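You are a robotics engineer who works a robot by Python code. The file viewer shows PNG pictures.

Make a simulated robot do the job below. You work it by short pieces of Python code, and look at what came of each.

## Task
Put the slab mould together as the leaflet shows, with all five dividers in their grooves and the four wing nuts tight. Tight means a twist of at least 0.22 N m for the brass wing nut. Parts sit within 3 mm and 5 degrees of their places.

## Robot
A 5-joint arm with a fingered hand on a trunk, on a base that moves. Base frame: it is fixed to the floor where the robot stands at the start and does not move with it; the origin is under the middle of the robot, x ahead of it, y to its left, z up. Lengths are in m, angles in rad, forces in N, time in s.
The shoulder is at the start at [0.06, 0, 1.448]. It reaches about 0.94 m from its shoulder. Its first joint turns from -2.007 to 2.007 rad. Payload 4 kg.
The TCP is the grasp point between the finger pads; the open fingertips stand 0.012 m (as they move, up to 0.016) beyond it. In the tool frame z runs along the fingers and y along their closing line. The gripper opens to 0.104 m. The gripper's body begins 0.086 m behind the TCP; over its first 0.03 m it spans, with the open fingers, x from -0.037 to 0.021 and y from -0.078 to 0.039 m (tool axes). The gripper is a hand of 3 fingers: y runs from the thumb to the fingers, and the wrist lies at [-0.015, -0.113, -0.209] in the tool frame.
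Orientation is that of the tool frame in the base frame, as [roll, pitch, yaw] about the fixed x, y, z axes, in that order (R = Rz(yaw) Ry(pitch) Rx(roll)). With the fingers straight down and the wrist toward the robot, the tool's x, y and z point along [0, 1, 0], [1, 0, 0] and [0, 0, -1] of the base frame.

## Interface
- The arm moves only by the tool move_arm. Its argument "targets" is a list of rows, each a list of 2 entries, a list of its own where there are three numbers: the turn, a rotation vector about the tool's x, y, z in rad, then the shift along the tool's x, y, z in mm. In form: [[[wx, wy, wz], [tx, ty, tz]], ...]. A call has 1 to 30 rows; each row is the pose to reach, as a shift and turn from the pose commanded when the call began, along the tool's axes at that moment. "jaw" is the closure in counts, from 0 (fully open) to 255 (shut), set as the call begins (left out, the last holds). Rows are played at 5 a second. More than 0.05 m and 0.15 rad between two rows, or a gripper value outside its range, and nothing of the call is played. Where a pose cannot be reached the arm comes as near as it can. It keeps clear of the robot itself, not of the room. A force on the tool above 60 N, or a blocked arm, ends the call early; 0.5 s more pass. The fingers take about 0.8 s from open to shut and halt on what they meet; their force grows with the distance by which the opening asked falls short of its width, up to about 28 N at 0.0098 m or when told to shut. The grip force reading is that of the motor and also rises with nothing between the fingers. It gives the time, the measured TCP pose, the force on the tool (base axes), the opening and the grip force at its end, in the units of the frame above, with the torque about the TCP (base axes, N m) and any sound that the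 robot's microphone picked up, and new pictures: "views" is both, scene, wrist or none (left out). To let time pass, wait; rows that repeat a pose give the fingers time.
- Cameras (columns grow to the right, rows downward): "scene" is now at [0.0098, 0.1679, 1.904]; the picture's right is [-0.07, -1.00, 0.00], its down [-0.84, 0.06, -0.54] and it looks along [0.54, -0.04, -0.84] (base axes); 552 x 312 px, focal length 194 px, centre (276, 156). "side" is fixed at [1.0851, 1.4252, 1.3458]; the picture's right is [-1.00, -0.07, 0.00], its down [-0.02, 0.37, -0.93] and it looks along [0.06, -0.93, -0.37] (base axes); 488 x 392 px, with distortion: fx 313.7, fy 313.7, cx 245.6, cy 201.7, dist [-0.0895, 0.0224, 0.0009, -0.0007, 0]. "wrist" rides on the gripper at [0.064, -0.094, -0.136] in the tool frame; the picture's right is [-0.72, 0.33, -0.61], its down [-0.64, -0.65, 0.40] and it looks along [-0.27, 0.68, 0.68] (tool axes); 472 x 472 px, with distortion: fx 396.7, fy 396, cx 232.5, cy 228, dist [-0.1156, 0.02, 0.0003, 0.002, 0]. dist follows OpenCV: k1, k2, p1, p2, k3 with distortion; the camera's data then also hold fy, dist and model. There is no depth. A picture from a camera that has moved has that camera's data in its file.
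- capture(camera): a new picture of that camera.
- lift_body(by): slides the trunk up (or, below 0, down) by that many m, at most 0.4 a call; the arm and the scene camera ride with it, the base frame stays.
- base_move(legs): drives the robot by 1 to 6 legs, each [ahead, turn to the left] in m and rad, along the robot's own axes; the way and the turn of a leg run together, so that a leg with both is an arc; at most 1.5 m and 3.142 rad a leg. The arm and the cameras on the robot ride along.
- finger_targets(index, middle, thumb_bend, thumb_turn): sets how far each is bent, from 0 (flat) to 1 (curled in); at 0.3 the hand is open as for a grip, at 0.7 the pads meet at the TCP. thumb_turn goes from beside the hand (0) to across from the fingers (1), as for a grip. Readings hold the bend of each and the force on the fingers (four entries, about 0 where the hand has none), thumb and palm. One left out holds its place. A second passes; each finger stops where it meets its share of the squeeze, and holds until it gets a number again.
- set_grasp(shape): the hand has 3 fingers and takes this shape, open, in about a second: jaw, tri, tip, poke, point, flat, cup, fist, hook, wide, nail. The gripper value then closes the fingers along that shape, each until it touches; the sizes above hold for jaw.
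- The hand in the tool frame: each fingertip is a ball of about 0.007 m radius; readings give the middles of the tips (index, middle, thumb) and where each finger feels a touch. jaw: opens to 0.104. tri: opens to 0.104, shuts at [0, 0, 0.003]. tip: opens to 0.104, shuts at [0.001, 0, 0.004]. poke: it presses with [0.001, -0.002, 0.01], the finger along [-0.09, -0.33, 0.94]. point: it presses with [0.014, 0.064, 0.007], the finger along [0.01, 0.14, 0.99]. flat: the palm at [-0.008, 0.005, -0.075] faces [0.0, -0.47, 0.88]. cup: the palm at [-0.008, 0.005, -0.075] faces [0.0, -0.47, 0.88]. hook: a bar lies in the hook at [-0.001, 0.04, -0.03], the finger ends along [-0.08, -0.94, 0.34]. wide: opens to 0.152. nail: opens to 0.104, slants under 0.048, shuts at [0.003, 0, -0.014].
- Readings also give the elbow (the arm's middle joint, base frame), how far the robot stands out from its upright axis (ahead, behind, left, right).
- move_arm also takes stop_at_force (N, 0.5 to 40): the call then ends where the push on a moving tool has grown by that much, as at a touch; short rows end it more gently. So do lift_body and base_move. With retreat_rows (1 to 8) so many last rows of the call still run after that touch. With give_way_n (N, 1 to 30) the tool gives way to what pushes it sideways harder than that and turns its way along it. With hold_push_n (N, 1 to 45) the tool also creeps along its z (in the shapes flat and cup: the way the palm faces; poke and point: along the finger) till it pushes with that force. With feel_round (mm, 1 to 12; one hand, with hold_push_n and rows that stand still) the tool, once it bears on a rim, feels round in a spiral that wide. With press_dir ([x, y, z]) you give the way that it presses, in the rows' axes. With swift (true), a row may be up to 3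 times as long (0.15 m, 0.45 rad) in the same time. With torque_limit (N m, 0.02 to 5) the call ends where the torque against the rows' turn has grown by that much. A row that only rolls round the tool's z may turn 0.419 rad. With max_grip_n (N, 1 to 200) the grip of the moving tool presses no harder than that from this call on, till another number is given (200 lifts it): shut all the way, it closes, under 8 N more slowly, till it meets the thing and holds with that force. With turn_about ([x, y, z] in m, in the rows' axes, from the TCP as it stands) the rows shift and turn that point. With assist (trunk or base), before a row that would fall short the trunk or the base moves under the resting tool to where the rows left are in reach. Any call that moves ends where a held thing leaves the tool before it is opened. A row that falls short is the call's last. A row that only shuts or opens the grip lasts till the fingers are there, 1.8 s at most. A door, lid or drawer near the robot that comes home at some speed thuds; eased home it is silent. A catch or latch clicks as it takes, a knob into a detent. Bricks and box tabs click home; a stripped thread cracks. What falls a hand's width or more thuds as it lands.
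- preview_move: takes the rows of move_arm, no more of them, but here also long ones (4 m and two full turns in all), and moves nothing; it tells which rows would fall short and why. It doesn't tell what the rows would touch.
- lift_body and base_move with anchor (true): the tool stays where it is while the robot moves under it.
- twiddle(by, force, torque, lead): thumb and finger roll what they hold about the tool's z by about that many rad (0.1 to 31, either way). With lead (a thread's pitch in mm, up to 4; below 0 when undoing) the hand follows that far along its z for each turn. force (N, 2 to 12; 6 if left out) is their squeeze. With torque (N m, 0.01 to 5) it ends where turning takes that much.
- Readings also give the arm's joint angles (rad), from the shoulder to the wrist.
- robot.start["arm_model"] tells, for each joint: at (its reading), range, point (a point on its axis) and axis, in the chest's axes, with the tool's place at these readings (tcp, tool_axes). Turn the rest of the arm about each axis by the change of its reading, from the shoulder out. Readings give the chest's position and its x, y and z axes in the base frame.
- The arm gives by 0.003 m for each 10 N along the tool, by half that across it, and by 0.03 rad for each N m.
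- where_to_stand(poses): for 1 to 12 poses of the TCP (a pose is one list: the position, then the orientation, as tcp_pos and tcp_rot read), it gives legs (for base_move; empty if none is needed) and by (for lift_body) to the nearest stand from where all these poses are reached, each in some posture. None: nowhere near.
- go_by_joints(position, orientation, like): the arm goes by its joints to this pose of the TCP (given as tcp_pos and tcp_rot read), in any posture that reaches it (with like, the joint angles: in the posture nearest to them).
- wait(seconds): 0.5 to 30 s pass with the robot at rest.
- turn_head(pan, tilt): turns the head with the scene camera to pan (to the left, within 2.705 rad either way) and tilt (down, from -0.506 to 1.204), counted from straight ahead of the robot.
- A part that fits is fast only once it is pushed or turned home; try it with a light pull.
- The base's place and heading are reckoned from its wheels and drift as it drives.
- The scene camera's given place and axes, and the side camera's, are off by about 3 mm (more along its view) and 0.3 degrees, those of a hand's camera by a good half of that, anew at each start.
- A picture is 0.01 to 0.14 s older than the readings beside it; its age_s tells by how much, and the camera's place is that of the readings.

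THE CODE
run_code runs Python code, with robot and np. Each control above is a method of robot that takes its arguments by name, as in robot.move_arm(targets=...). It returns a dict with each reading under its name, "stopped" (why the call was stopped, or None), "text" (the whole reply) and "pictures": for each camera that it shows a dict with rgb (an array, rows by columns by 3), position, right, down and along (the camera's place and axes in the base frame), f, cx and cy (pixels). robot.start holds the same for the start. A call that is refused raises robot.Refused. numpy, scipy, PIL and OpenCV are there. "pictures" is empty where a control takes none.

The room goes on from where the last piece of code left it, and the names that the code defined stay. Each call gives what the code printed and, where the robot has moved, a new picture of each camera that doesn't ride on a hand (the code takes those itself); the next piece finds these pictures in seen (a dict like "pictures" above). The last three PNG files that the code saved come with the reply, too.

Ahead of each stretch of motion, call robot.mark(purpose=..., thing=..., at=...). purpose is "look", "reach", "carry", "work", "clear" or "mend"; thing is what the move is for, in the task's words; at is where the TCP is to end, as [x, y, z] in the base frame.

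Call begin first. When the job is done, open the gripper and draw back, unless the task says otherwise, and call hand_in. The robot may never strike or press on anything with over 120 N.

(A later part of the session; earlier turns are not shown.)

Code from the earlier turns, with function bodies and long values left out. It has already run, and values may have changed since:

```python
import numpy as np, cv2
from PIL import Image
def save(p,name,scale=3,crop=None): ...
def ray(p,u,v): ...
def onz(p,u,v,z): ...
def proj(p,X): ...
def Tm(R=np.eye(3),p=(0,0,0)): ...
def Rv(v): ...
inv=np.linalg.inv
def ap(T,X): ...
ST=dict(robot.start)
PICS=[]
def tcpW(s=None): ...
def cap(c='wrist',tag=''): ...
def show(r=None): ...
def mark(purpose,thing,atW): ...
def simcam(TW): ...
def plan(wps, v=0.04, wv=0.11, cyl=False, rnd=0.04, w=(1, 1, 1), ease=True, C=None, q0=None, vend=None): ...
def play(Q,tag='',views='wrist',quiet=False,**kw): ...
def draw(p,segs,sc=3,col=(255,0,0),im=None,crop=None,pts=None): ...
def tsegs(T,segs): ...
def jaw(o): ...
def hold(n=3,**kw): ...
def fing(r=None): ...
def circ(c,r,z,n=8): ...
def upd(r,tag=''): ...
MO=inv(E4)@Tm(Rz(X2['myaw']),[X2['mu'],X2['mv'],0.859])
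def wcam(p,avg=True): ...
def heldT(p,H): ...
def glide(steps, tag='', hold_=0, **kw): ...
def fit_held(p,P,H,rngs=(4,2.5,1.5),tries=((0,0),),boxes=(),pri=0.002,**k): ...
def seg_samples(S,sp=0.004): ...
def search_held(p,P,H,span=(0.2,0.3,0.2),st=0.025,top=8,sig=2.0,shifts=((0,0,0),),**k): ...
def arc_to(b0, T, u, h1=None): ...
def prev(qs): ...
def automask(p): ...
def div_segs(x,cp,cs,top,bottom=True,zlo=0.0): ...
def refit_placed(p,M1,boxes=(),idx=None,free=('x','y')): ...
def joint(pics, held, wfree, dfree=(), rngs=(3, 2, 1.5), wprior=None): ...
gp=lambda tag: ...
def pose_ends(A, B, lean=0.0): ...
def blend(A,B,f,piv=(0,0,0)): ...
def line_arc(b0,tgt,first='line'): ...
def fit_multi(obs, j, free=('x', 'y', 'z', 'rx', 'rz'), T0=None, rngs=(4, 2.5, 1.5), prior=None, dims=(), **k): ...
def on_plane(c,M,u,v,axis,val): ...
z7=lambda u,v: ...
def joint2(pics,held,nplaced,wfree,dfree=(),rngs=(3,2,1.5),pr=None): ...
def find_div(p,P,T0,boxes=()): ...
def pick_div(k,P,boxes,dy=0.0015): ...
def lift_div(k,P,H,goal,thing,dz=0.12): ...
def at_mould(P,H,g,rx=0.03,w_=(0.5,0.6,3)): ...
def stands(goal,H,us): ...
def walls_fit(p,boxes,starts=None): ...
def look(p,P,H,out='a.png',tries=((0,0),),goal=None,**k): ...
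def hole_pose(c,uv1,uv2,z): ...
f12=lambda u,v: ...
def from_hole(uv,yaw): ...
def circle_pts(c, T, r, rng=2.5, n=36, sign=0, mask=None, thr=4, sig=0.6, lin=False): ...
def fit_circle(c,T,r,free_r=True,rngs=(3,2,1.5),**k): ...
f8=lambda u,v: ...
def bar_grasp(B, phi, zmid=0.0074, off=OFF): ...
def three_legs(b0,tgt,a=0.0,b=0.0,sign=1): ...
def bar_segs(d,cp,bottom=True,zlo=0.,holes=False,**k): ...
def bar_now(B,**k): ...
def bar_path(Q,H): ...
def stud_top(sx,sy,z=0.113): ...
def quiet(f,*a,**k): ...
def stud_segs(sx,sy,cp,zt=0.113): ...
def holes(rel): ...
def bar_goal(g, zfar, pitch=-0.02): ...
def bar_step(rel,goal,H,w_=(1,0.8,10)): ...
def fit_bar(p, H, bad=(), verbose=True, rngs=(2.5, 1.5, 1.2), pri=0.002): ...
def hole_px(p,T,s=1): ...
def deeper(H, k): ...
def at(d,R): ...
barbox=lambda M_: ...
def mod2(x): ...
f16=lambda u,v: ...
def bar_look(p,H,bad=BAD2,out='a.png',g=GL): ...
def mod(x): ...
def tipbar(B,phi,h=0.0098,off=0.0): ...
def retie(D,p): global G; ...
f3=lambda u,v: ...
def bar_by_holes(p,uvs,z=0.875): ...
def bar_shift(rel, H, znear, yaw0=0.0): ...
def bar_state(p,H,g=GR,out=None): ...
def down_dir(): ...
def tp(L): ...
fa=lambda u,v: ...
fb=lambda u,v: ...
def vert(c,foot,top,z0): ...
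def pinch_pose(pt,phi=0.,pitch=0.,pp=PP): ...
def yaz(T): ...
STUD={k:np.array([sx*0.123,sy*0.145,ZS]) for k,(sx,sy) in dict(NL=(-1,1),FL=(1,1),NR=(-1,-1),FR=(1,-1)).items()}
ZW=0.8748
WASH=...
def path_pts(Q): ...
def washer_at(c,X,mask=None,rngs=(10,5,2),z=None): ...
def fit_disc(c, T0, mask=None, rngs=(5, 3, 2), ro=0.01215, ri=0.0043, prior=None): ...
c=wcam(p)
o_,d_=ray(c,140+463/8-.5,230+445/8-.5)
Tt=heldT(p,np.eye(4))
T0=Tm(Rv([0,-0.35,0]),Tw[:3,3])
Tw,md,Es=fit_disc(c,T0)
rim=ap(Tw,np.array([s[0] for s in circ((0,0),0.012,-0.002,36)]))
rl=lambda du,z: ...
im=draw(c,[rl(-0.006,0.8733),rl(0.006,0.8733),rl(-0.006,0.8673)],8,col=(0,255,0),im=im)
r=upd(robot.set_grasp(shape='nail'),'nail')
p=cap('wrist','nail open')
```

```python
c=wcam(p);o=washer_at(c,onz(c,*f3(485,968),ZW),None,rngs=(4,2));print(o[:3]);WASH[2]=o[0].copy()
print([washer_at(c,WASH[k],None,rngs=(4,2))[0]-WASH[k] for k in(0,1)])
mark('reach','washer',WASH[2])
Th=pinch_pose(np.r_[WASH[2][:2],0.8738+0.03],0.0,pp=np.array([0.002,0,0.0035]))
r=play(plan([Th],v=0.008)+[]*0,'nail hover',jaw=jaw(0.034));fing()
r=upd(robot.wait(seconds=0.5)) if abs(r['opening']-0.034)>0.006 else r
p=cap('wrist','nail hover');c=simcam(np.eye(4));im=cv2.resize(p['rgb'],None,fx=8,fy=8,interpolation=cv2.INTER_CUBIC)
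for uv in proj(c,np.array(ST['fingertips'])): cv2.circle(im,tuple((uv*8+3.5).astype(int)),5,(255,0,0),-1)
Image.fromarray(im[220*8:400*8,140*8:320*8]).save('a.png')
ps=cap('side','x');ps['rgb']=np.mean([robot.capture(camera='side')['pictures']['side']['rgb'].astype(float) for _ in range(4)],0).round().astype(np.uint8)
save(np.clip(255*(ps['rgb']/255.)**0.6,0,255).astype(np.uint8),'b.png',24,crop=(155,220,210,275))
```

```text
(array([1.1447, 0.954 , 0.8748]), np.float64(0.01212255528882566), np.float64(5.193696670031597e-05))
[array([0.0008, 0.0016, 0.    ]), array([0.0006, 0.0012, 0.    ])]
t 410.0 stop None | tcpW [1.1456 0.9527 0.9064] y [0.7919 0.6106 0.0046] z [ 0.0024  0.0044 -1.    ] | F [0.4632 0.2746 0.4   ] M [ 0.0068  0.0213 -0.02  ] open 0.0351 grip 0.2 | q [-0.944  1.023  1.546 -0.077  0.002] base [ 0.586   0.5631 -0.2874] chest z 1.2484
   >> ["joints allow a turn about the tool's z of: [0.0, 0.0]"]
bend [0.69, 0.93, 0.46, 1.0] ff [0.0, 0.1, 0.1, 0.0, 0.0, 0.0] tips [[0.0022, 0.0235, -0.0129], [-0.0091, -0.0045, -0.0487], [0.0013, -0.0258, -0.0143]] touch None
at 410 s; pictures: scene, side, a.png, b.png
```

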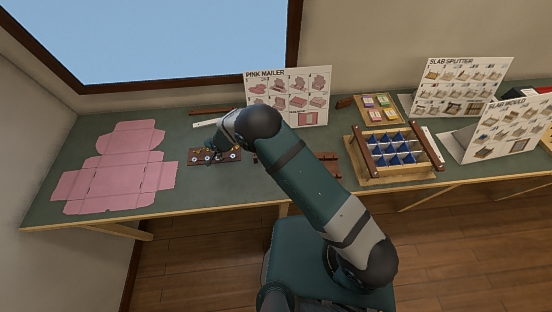

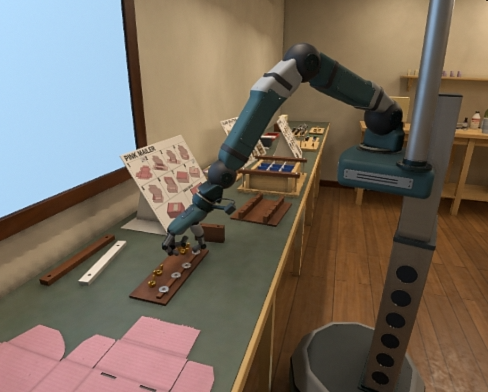

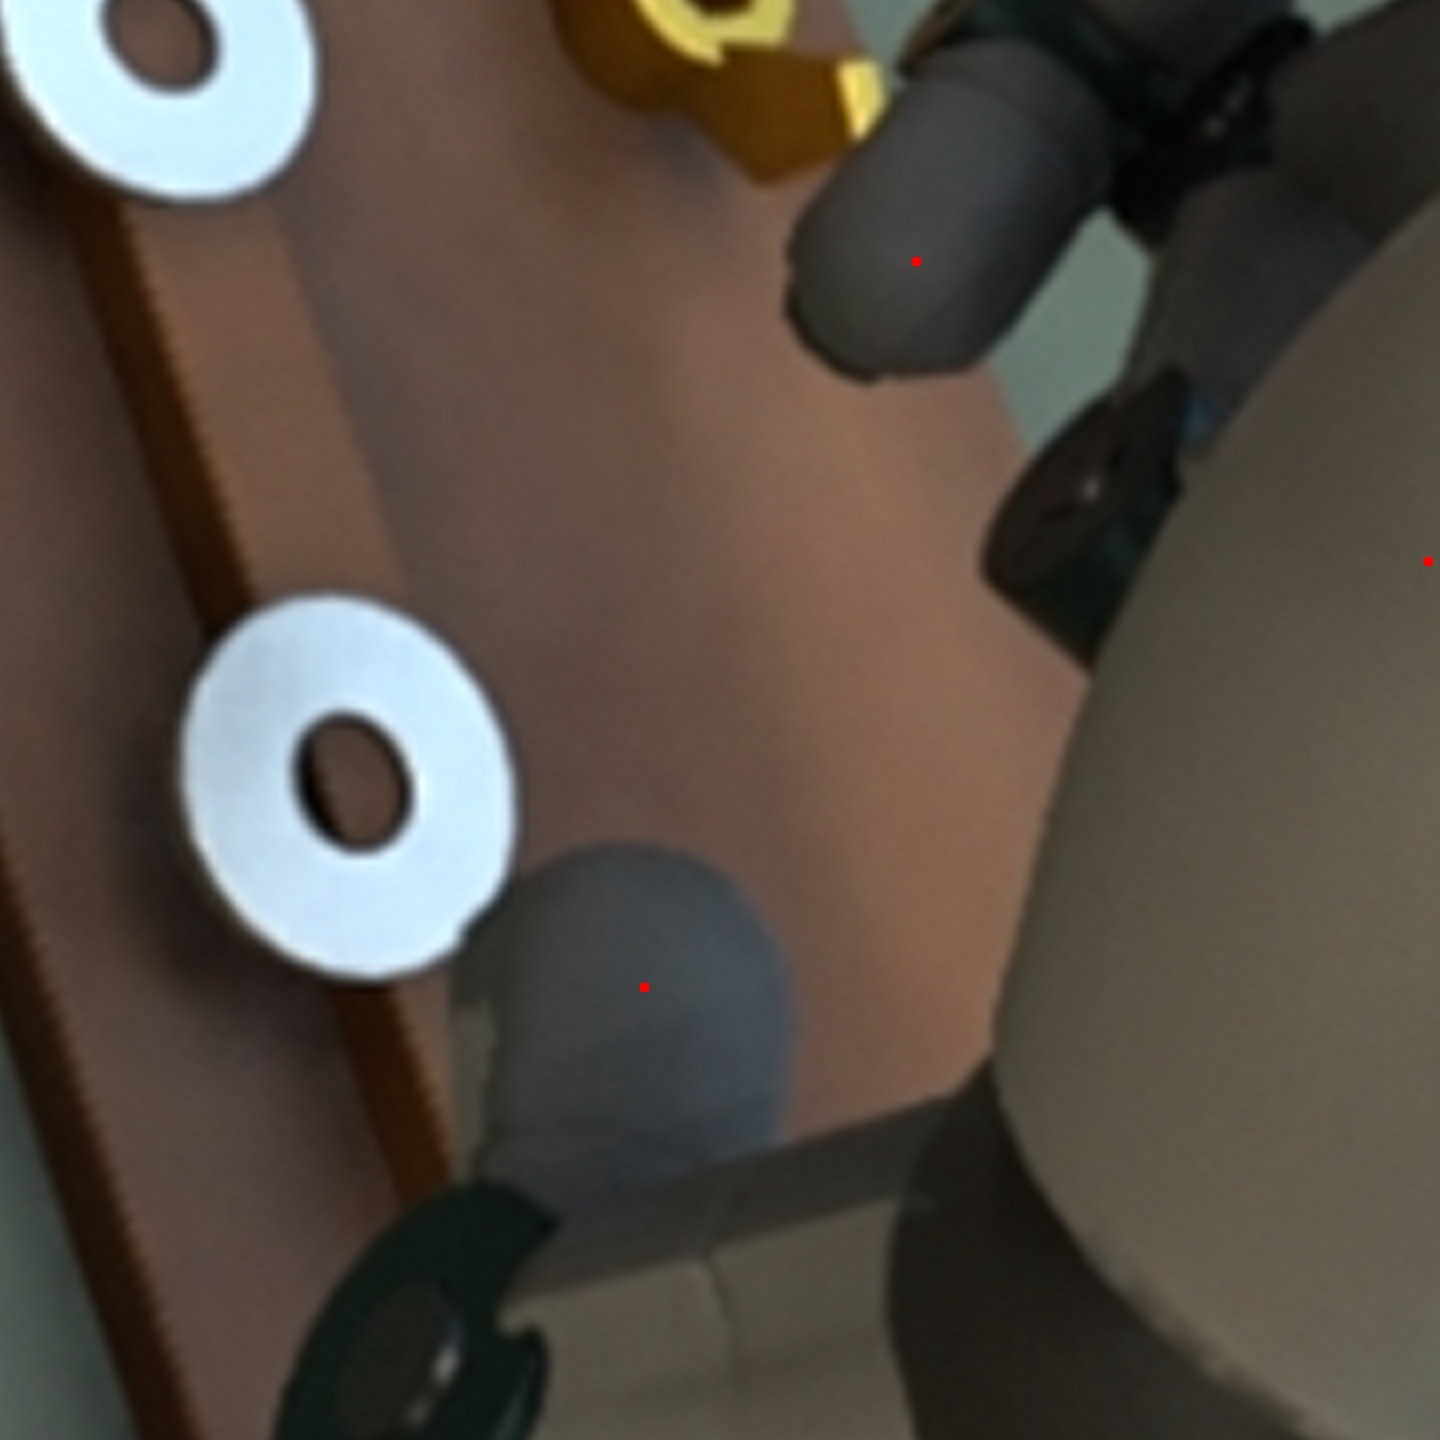

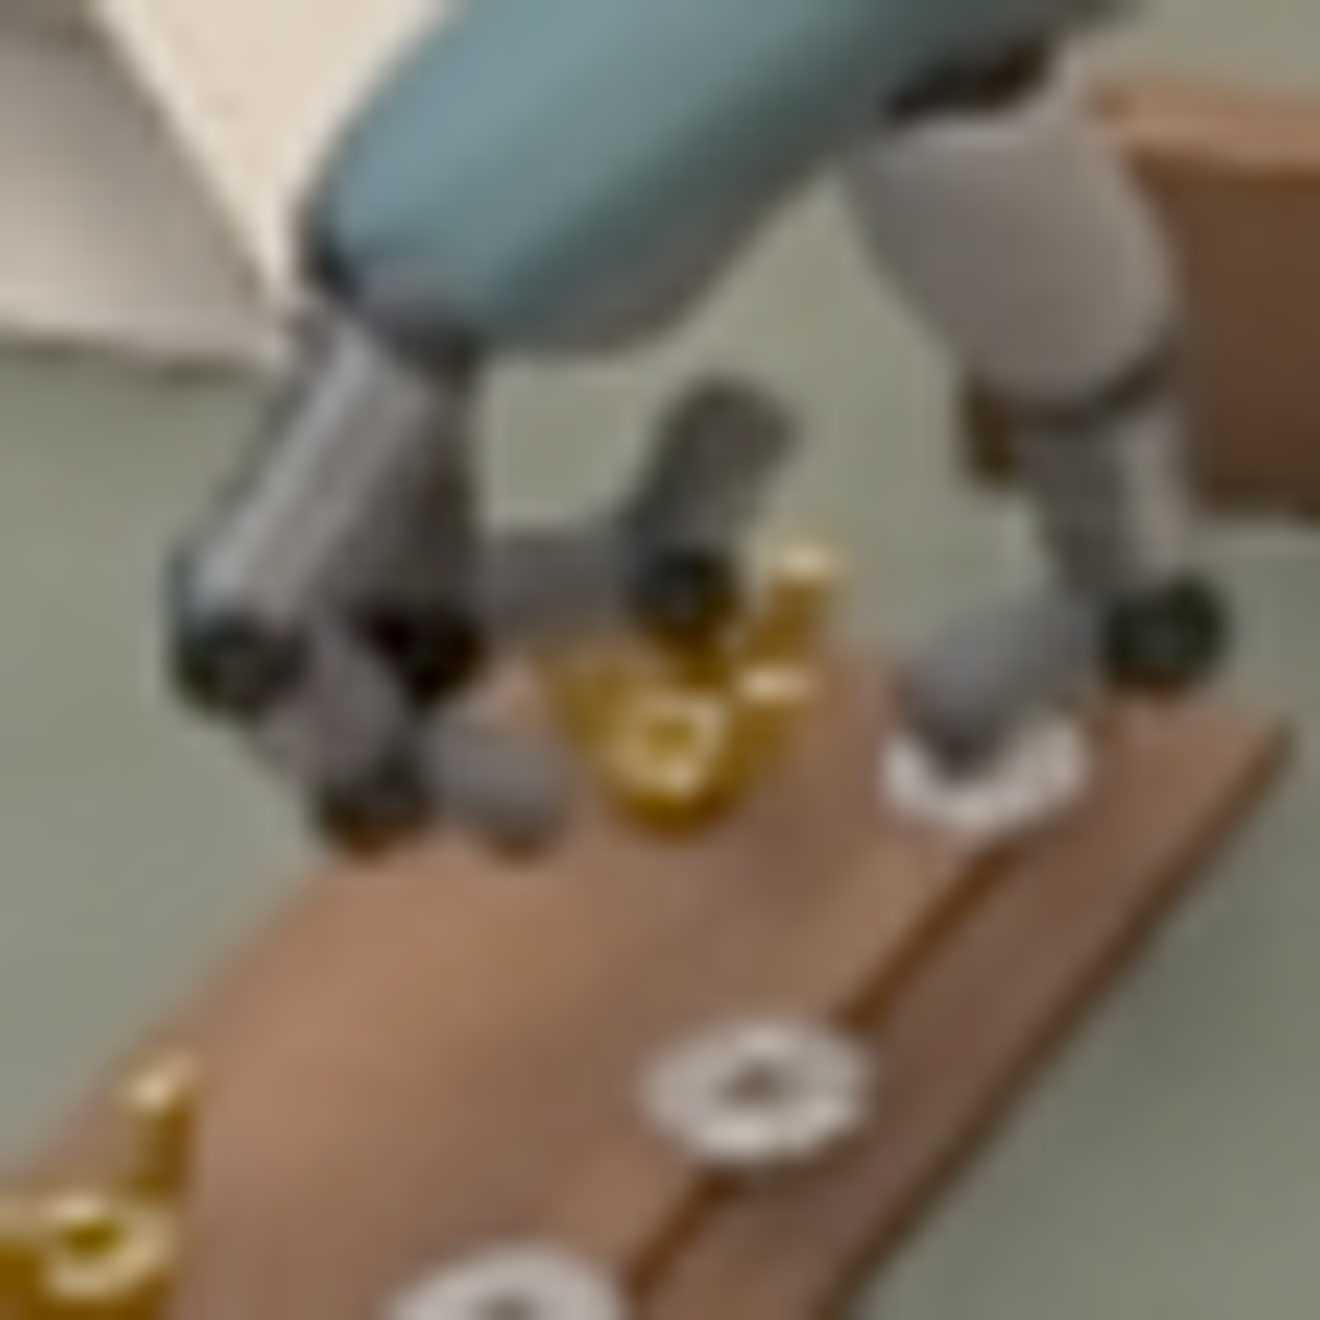

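```python
c=simcam(np.eye(4));f8=lambda u,v:(140+(u+.5)/8-.5,220+(v+.5)/8-.5)
g_=np.clip(255*(p['rgb']/255.)**0.5,0,255).astype(np.uint8)
im=np.hstack([cv2.resize(g_[232:276,228:272],None,fx=16,fy=16,interpolation=cv2.INTER_CUBIC),cv2.resize(g_[318:362,190:234],None,fx=16,fy=16,interpolation=cv2.INTER_CUBIC)]);Image.fromarray(im).save('a.png')
for nm,uvs,x0 in(('index',[(788,305),(822,348),(872,381)],0.0022),('thumb',[(452,985),(462,935),(515,878)],0.0013)):
    for uv,dx in zip(uvs,(0.004,0,-0.004)): print(nm,on_plane(c,np.eye(4),*f8(*uv),0,x0+dx))
print(ST['fingertips'])
```

```text
index [ 0.0062  0.0189 -0.008 ]
index [ 0.0022  0.0198 -0.0061]
index [-0.0018  0.0207 -0.0058]
thumb [ 0.0053 -0.0257 -0.0031]
thumb [ 0.0013 -0.0174  0.0072]
thumb [-0.0027 -0.0093  0.0127]
[[0.0022, 0.0235, -0.0129], [-0.0091, -0.0045, -0.0487], [0.0013, -0.0258, -0.0143]]
at 410 s; pictures: a.png
```

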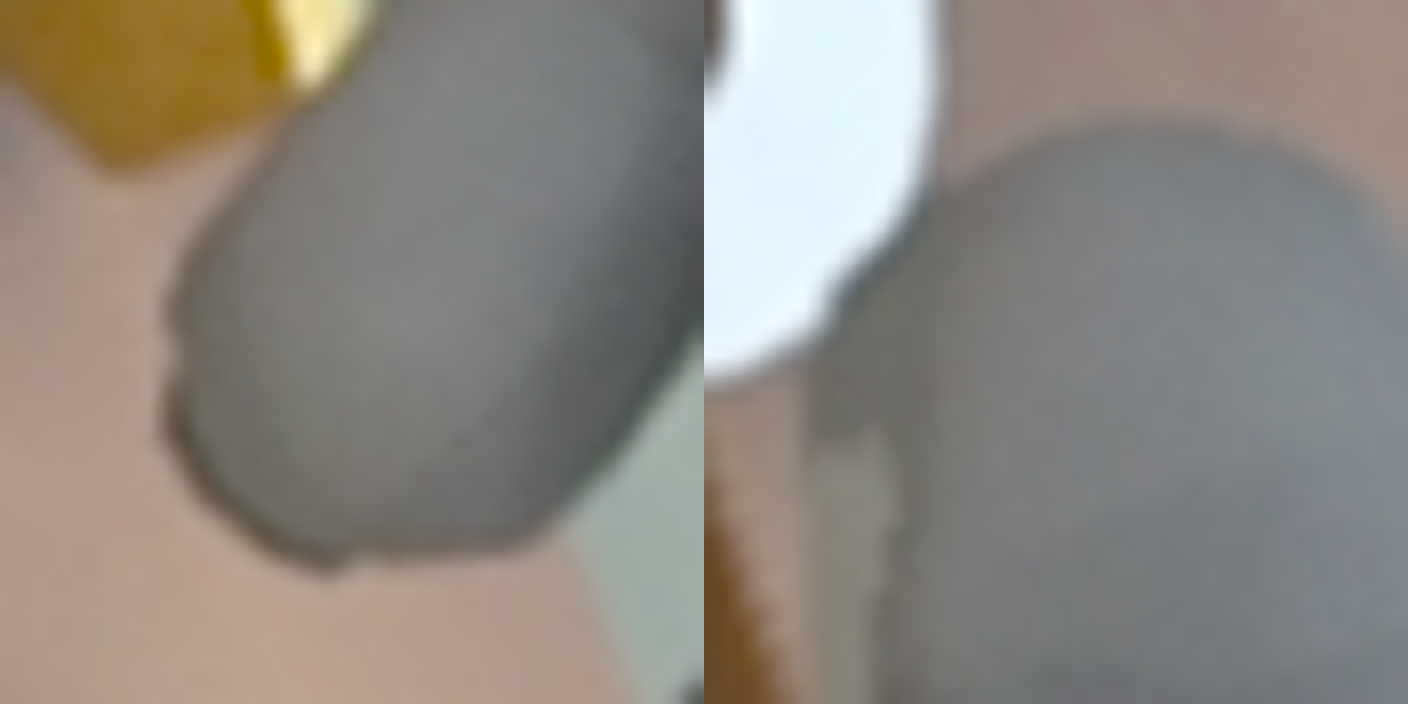

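```python
c=wcam(p);o=washer_at(c,WASH[2],None,rngs=(4,2));print(o[:3],len(o[3]));Wc=o[0].copy()
NP=np.array([0.0018,-0.001,-0.0058])   # between the nail edges
Tg=pinch_pose(np.r_[Wc[:2],0.8737+0.006],0.0,0.025,pp=NP)
r=play(plan([Tg],v=0.012),'w2 nail low',jaw=jaw(0.027));fing()
p=cap('wrist','w2 nail low');c=wcam(p);o=washer_at(c,Wc,None,rngs=(4,2));Tt=heldT(p,np.eye(4));print(o[:3],len(o[3]),'in tool',ap(inv(Tt),o[0]))
im=cv2.resize(p['rgb'],None,fx=8,fy=8,interpolation=cv2.INTER_CUBIC)
for uv in proj(simcam(np.eye(4)),np.array(ST['fingertips'])): cv2.circle(im,tuple((uv*8+3.5).astype(int)),5,(255,0,0),-1)
Image.fromarray(im[220*8:400*8,140*8:320*8]).save('a.png')
```

```text
(array([1.1451, 0.9545, 0.8748]), np.float64(0.012098335694505904), np.float64(4.665736950454878e-05)) 60
t 411.3 stop None | tcpW [1.1466 0.953  0.8748] y [0.7922 0.6096 0.0276] z [ 0.0219  0.0168 -0.9996] | F [-0.077  0.494  0.4  ] M [-0.0031  0.0198 -0.01  ] open 0.0277 grip 0.0 | q [-0.944  1.101  1.515 -0.147  0.002] base [ 0.586   0.5631 -0.2874] chest z 1.2484
   >> ["joints allow a turn about the tool's z of: [0.0, 0.0]"]
bend [0.71, 0.93, 0.5, 1.0] ff [0.0, 0.1, 0.0, 0.0, 0.0, 0.1] tips [[0.0022, 0.0209, -0.0138], [-0.0093, -0.0037, -0.0468], [0.0023, -0.0213, -0.0144]] touch None
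(array([1.1449, 0.9535, 0.8748]), np.float64(0.01215917737202428), np.float64(5.6581852262011824e-05)) 44 in tool [ 0.0019 -0.0019 -0.0004]
at 411 s; pictures: scene, side, a.png
```

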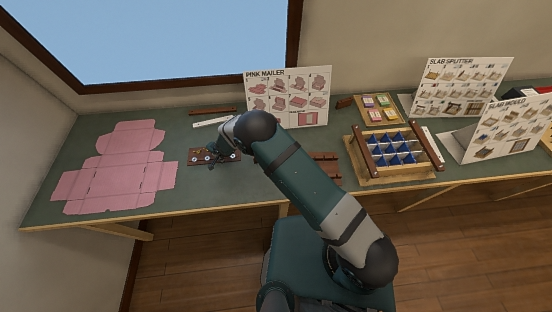

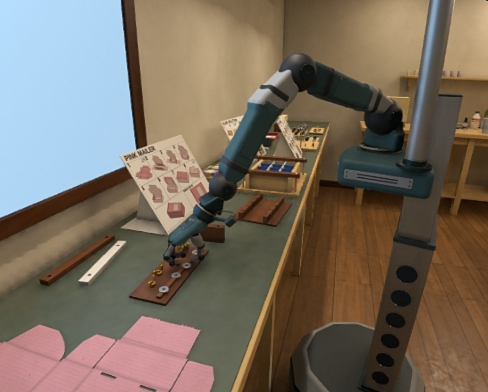

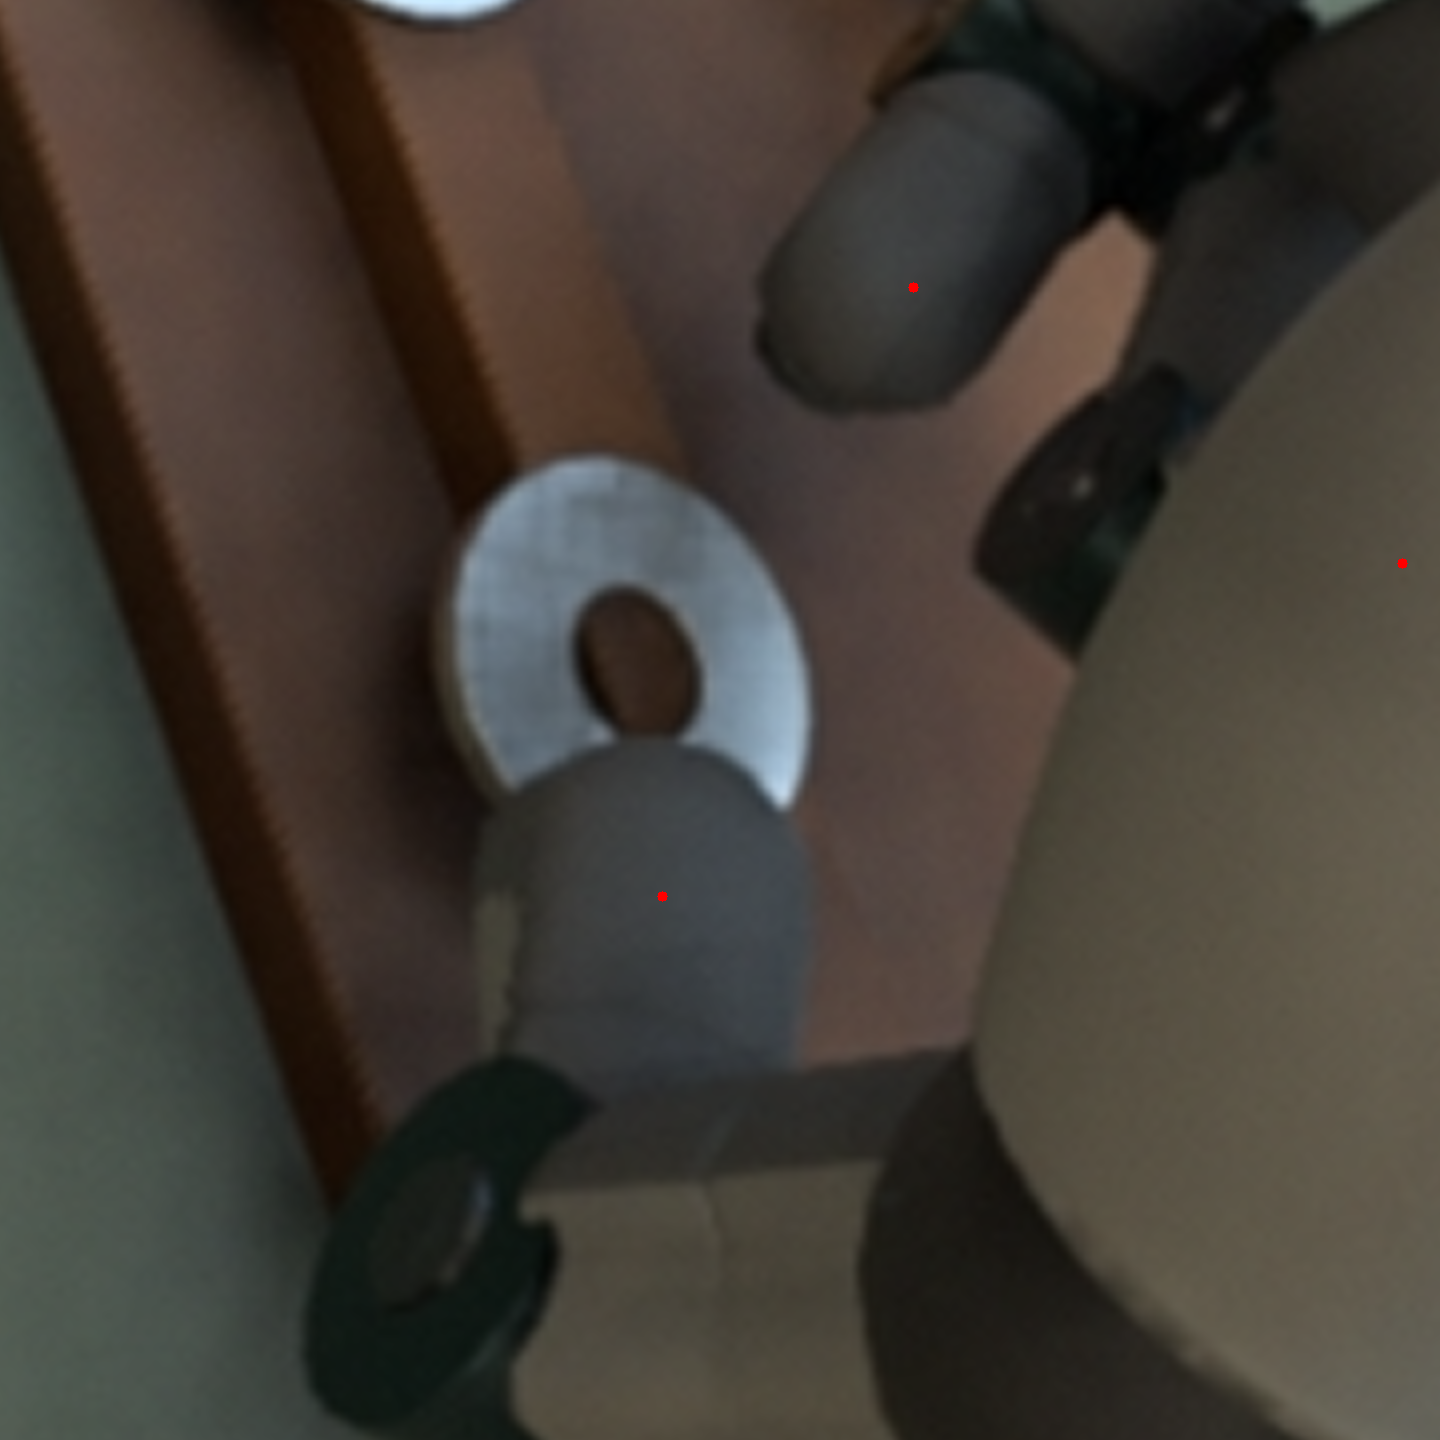

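```python
import inspect
c=cap('wrist','w2_hover')
show();fing()
print(Wc, NP)
save(c['rgb'],'a.png') if False else None
from PIL import Image
im=Image.fromarray(c['rgb']).resize((944,944),Image.BICUBIC);im.save('a.png')
```

```text
t 411.3 stop None | tcpW [1.1466 0.953  0.8748] y [0.7922 0.6096 0.0276] z [ 0.0219  0.0168 -0.9996] | F [-0.077  0.494  0.4  ] M [-0.0031  0.0198 -0.01  ] open 0.0277 grip 0.0 | q [-0.944  1.101  1.515 -0.147  0.002] base [ 0.586   0.5631 -0.2874] chest z 1.2484
bend [0.71, 0.93, 0.5, 1.0] ff [0.0, 0.1, 0.0, 0.0, 0.0, 0.1] tips [[0.0022, 0.0209, -0.0138], [-0.0093, -0.0037, -0.0468], [0.0023, -0.0213, -0.0144]] touch None
[1.1451 0.9545 0.8748] [ 0.0018 -0.001  -0.0058]
at 411 s; pictures: a.png
```

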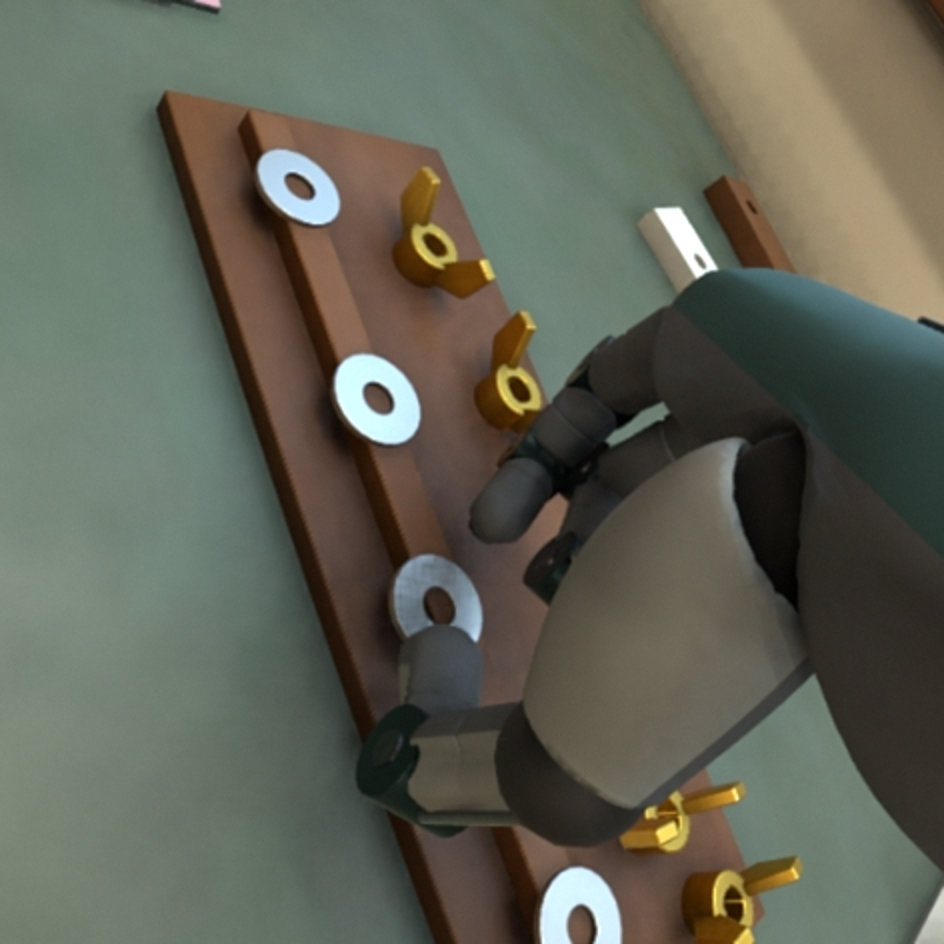

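```python
r=glide([((0,0,-0.005),2),((0,0,-0.008),3)],'w2_down',hold_=2,views='wrist');fing(r)
c=PICS[-1]
save(c,'a.png',4,crop=(150,220,330,420))
o=washer_at(c,Wc,rngs=(4,2))
print(o[:3] if o else None)
```

```text
t 412.8 stop None | tcpW [1.1473 0.9516 0.8662] y [0.7922 0.6096 0.0276] z [ 0.0219  0.0168 -0.9996] | F [-0.068 -0.213  0.3  ] M [0.0318 0.0556 0.    ] open 0.0277 grip 0.0 | q [-0.944  1.124  1.499 -0.154  0.002] base [ 0.586   0.5631 -0.2874] chest z 1.2484
   >> ['mean force: [-0.14, 0.29, 0.31]', "joints allow a turn about the tool's z of: [0.0, 0.0]"]
bend [0.71, 0.93, 0.5, 1.0] ff [0.1, 0.0, 0.1, 0.0, 0.1, 0.1] tips [[0.0022, 0.0209, -0.0138], [-0.0093, -0.0037, -0.0468], [0.0023, -0.0213, -0.0144]] touch None
None
at 413 s; pictures: scene, side, a.png
```

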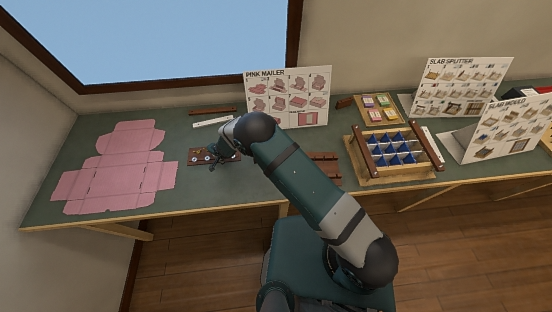

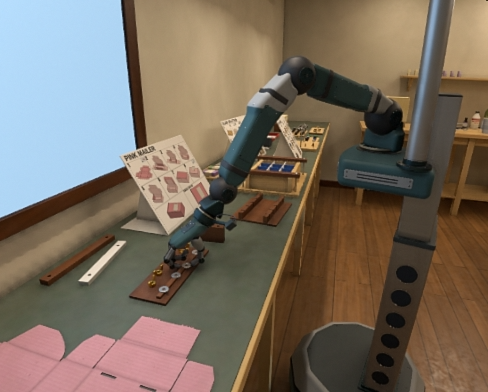

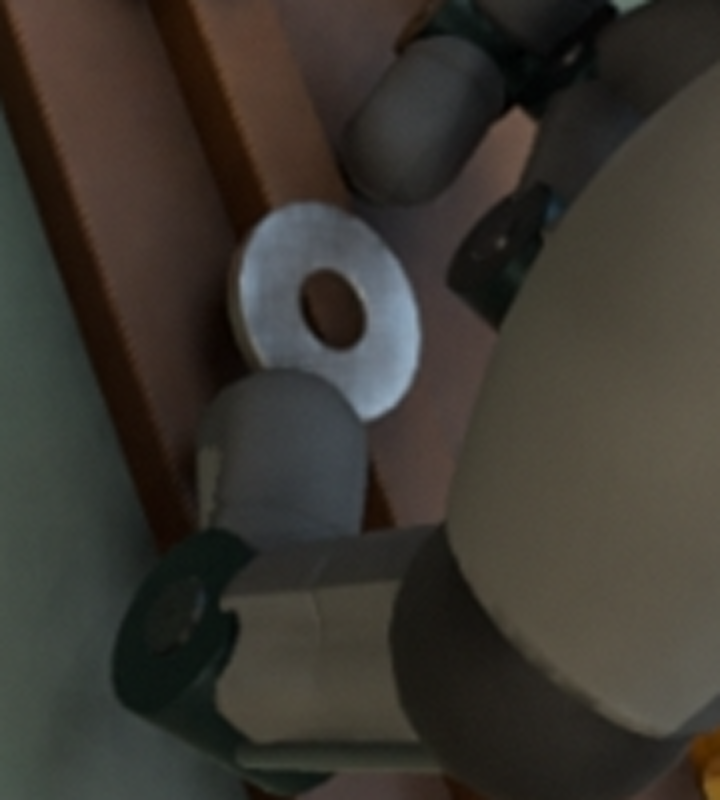

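```python
c=[p for p in PICS if 'dist' in p and p['rgb'].shape[0]==472][-1]
def lastw(): return [p for p in PICS if p['rgb'].shape[0]==472][-1]
T=tcpW()
o=washer_at(c,Wc,rngs=(8,4,2))
if o: print(o[:3], ap(inv(T),o[0]))
tips=np.array(ST['fingertips'])
segs=circ(Wc,0.012,Wc[2],24)
im=draw(c,segs,sc=4,crop=(150,220,330,420),pts=np.r_[proj(c,np.array([ap(T,t) for t in tips])),proj(c,np.array([ap(T,tips[0]+[0,-0.0037,0.007]),ap(T,tips[2]+[0,0.0037,0.007])]))])
Image.fromarray(im).save('a.png')
```

```text
at 413 s; pictures: a.png
```

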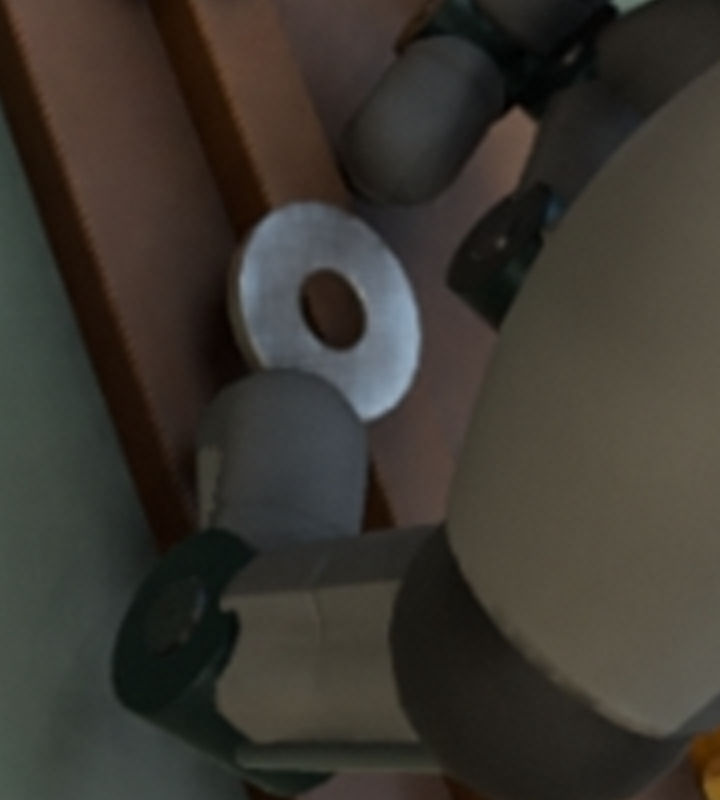

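```python
c=wcam(gp('w2_down'))
T=tcpW()
o=washer_at(c,Wc,rngs=(6,3,2))
if o: print(o[:3], ap(inv(T),o[0]))
tips=np.array(ST['fingertips'])
segs=circ(o[0],0.012,Wc[2],24)
for uu in (1.1432,1.1552): segs.append(((uu,0.93,0.873),(uu,0.99,0.873)))
im=draw(c,segs,sc=4,crop=(150,220,330,420),pts=np.r_[proj(c,np.array([ap(T,t) for t in tips])),proj(c,np.array([ap(T,tips[0]+[0,-0.0037,0.007]),ap(T,tips[2]+[0,0.0037,0.007])]))])
Image.fromarray(im).save('a.png')
```

```text
(array([1.1464, 0.9528, 0.8748]), np.float64(0.01222475321518762), np.float64(7.345718971282778e-05)) [ 0.0015  0.0003 -0.0086]
at 413 s; pictures: a.png
```

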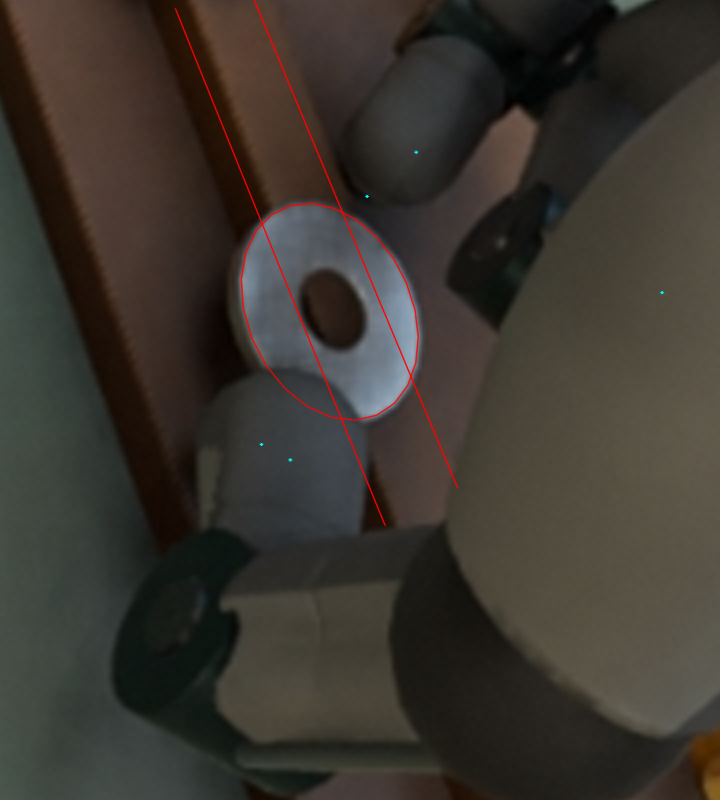

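```python
r=glide([((0,0,-0.0011),1)],'w2_down2',hold_=1,views=None);fing(r)
if max(r['finger forces'])<4:
    r=hold(4,tag='w2_grip',jaw=255,max_grip_n=5,views='wrist');fing(r)
    c=wcam(gp('w2_grip'))
    save(c,'a.png',4,crop=(150,220,330,420))
```

```text
t 413.4 stop None | tcpW [1.1466 0.9533 0.8646] y [0.7923 0.6096 0.0276] z [ 0.0213  0.0176 -0.9996] | F [ 0.1604 -0.3798 -0.5   ] M [0.0364 0.0259 0.04  ] open 0.0277 grip 0.2 | q [-0.946  1.126  1.499 -0.157  0.002] base [ 0.586   0.5631 -0.2874] chest z 1.2484
   >> ["joints allow a turn about the tool's z of: [0.0, 0.0]"]
bend [0.71, 0.93, 0.5, 1.0] ff [0.4, 0.0, 0.0, 0.0, 0.0, 0.0] tips [[0.0022, 0.0209, -0.0138], [-0.0093, -0.0037, -0.0468], [0.0023, -0.0213, -0.0144]] touch None
t 414.7 stop None | tcpW [1.1467 0.9532 0.8649] y [0.7923 0.6096 0.0276] z [ 0.0213  0.0176 -0.9996] | F [1.0253 0.5646 0.2   ] M [-0.0083 -0.0114 -0.04  ] open 0.0191 grip 2.9 | q [-0.946  1.126  1.499 -0.155  0.002] base [ 0.586   0.5631 -0.2874] chest z 1.2484
   >> ['mean force: [0.4, -0.06, 0.49]', 'touch: [[0.0037, 0.0122, -0.0108], -, [0.0015, -0.0116, -0.0134]]', "joints allow a turn about the tool's z of: [0.0, 0.0]"]
bend [0.72, 0.96, 0.5, 1.0] ff [2.2, 0.0, 0.0, 0.0, 1.5, 0.0] tips [[0.0027, 0.017, -0.0124], [-0.0093, -0.0044, -0.0526], [0.0025, -0.0181, -0.0154]] touch [[0.0037, 0.0122, -0.0108], None, [0.0015, -0.0116, -0.0134]]
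at 415 s; pictures: scene, side, a.png
```

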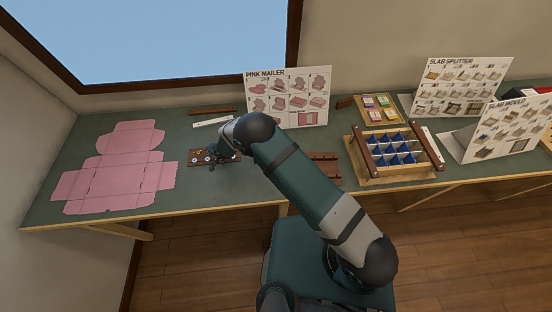

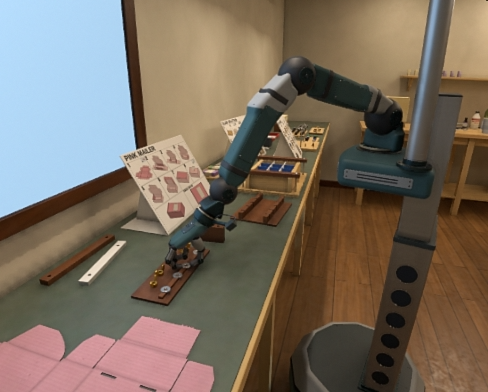

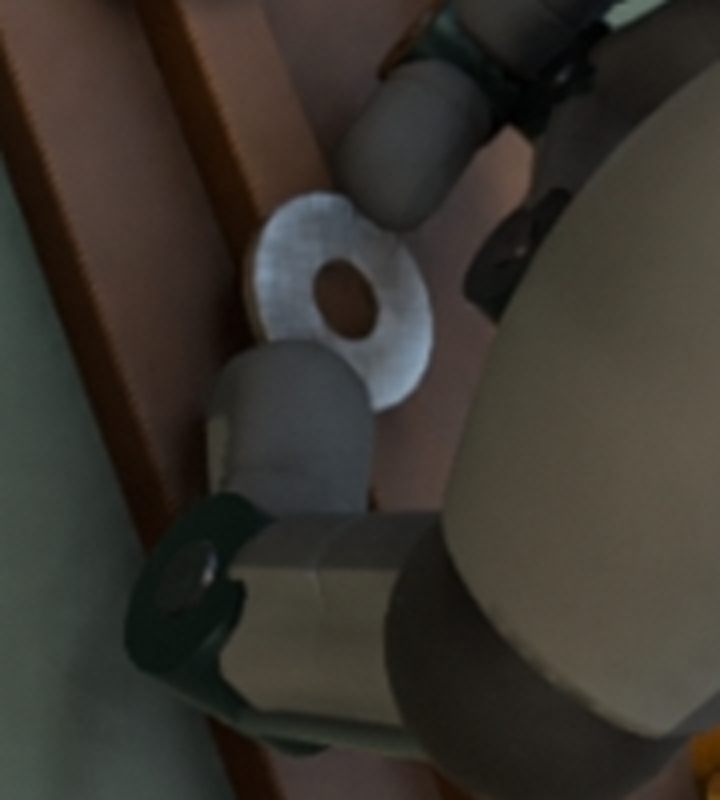

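```python
r=upd(robot.wait(seconds=0.5));fing(r);show(r)
c=wcam(cap('wrist','w2_grip2'))
T=tcpW()
Tw,res,Es=fit_disc(c,Tm(p=ap(T,[0.002,0.0003,-0.012])),rngs=(6,4,2))
print(res,Tw[:3,3],Tw[:3,2],ap(inv(T),Tw[:3,3]))
def ring(T,r,n=24):
    a=np.arange(n+1)*2*np.pi/n;P=ap(T,np.stack([r*np.cos(a),r*np.sin(a),0*a],1));return [(P[i],P[i+1]) for i in range(n)]
im=draw(c,ring(Tw,0.0121)+ring(Tw,0.0043),sc=4,crop=(150,220,330,420))
Image.fromarray(im).save('a.png')
```

```text
bend [0.72, 0.97, 0.5, 1.0] ff [3.1, 0.0, 0.0, 0.1, 2.5, 0.0] tips [[0.0027, 0.0166, -0.0136], [-0.0093, -0.0044, -0.0526], [0.0025, -0.0181, -0.0154]] touch [[0.0041, 0.0113, -0.011], None, [0.0022, -0.0115, -0.0133]]
t 415.4 stop None | tcpW [1.1466 0.9532 0.8649] y [0.7923 0.6096 0.0276] z [ 0.0213  0.0176 -0.9996] | F [0.7597 0.3208 1.4   ] M [-0.0068 -0.0213 -0.01  ] open 0.0183 grip 3.1 | q [-0.946  1.126  1.499 -0.155  0.002] base [ 0.586   0.5631 -0.2874] chest z 1.2484
0.11702847333309313 [1.1471 0.9543 0.8746] [-0.0148 -0.0112  0.9998] [ 0.0007  0.0013 -0.0097]
at 415 s; pictures: scene, side, a.png
```

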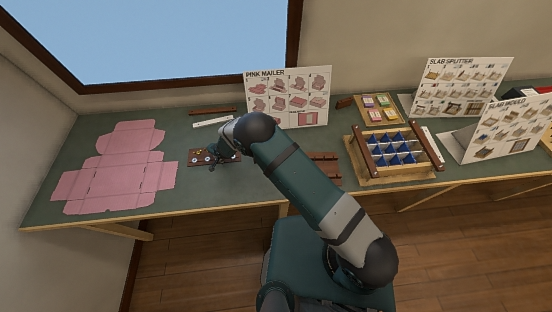

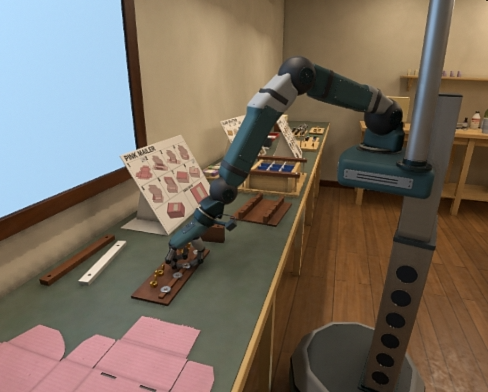

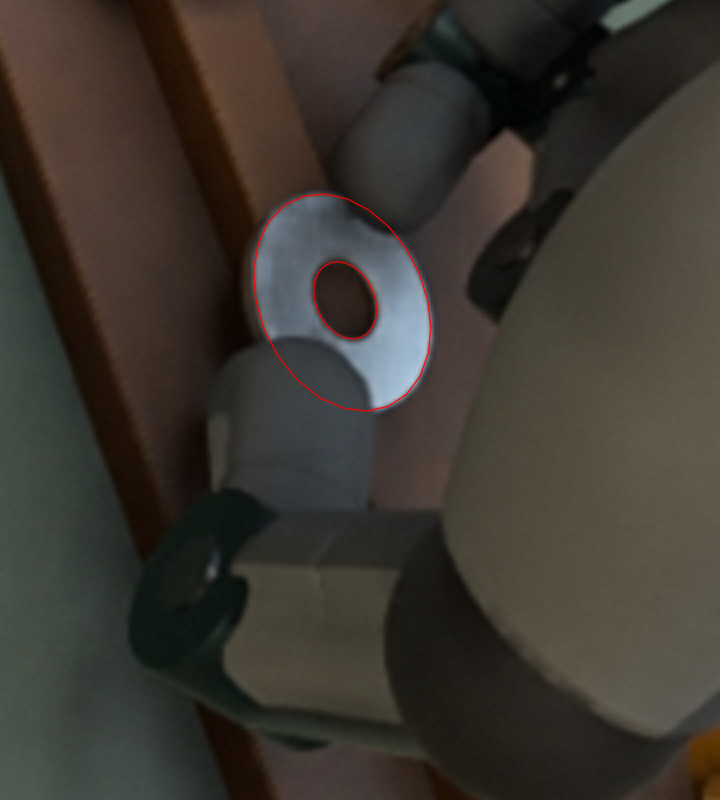

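```python
TS=ap(MO,[-0.123,0.145,0.111])
print(STUD)
mark('carry','washer',TS+[0,0,-0.008])
r=glide([((0,0,0.004),2),((0,0,0.012),2)],'w2_lift',hold_=0,views='wrist');fing(r)
c=wcam(gp('w2_lift'))
T=tcpW()
Tw,res,Es=fit_disc(c,Tm(p=ap(T,[0.001,0.001,-0.009])),rngs=(8,4,2))
print(res,Tw[:3,3],Tw[:3,2],ap(inv(T),Tw[:3,3]))
im=draw(c,ring(Tw,0.0121)+ring(Tw,0.0043),sc=4,crop=(150,220,330,420))
Image.fromarray(im).save('a.png')
```

```text
{'NL': array([-0.123,  0.145,  0.111]), 'FL': array([0.123, 0.145, 0.111]), 'NR': array([-0.123, -0.145,  0.111]), 'FR': array([ 0.123, -0.145,  0.111])}
t 416.6 stop None | tcpW [1.1469 0.9533 0.878 ] y [0.7923 0.6096 0.0276] z [ 0.0213  0.0176 -0.9996] | F [-0.136 -0.426  0.3  ] M [ 0.0015 -0.0099 -0.01  ] open 0.0165 grip 3.2 | q [-0.944  1.096  1.517 -0.143  0.002] base [ 0.586   0.5631 -0.2874] chest z 1.2484
   >> ['touch: [[0.0014, 0.0097, -0.0081], -, [0.0047, -0.0122, -0.0096]]', "joints allow a turn about the tool's z of: [0.0, 0.0]"]
bend [0.73, 0.97, 0.5, 1.0] ff [2.7, 0.0, 0.0, 0.0, 3.8, 0.0] tips [[0.0031, 0.0155, -0.0146], [-0.009, -0.0034, -0.0542], [0.0028, -0.0156, -0.0149]] touch [[0.0014, 0.0097, -0.0081], None, [0.0047, -0.0122, -0.0096]]
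0.11636081670974262 [1.1474 0.9546 0.8829] [ 0.0457 -0.0214  0.9987] [ 0.0007  0.0013 -0.0049]
at 417 s; pictures: scene, side, a.png
```

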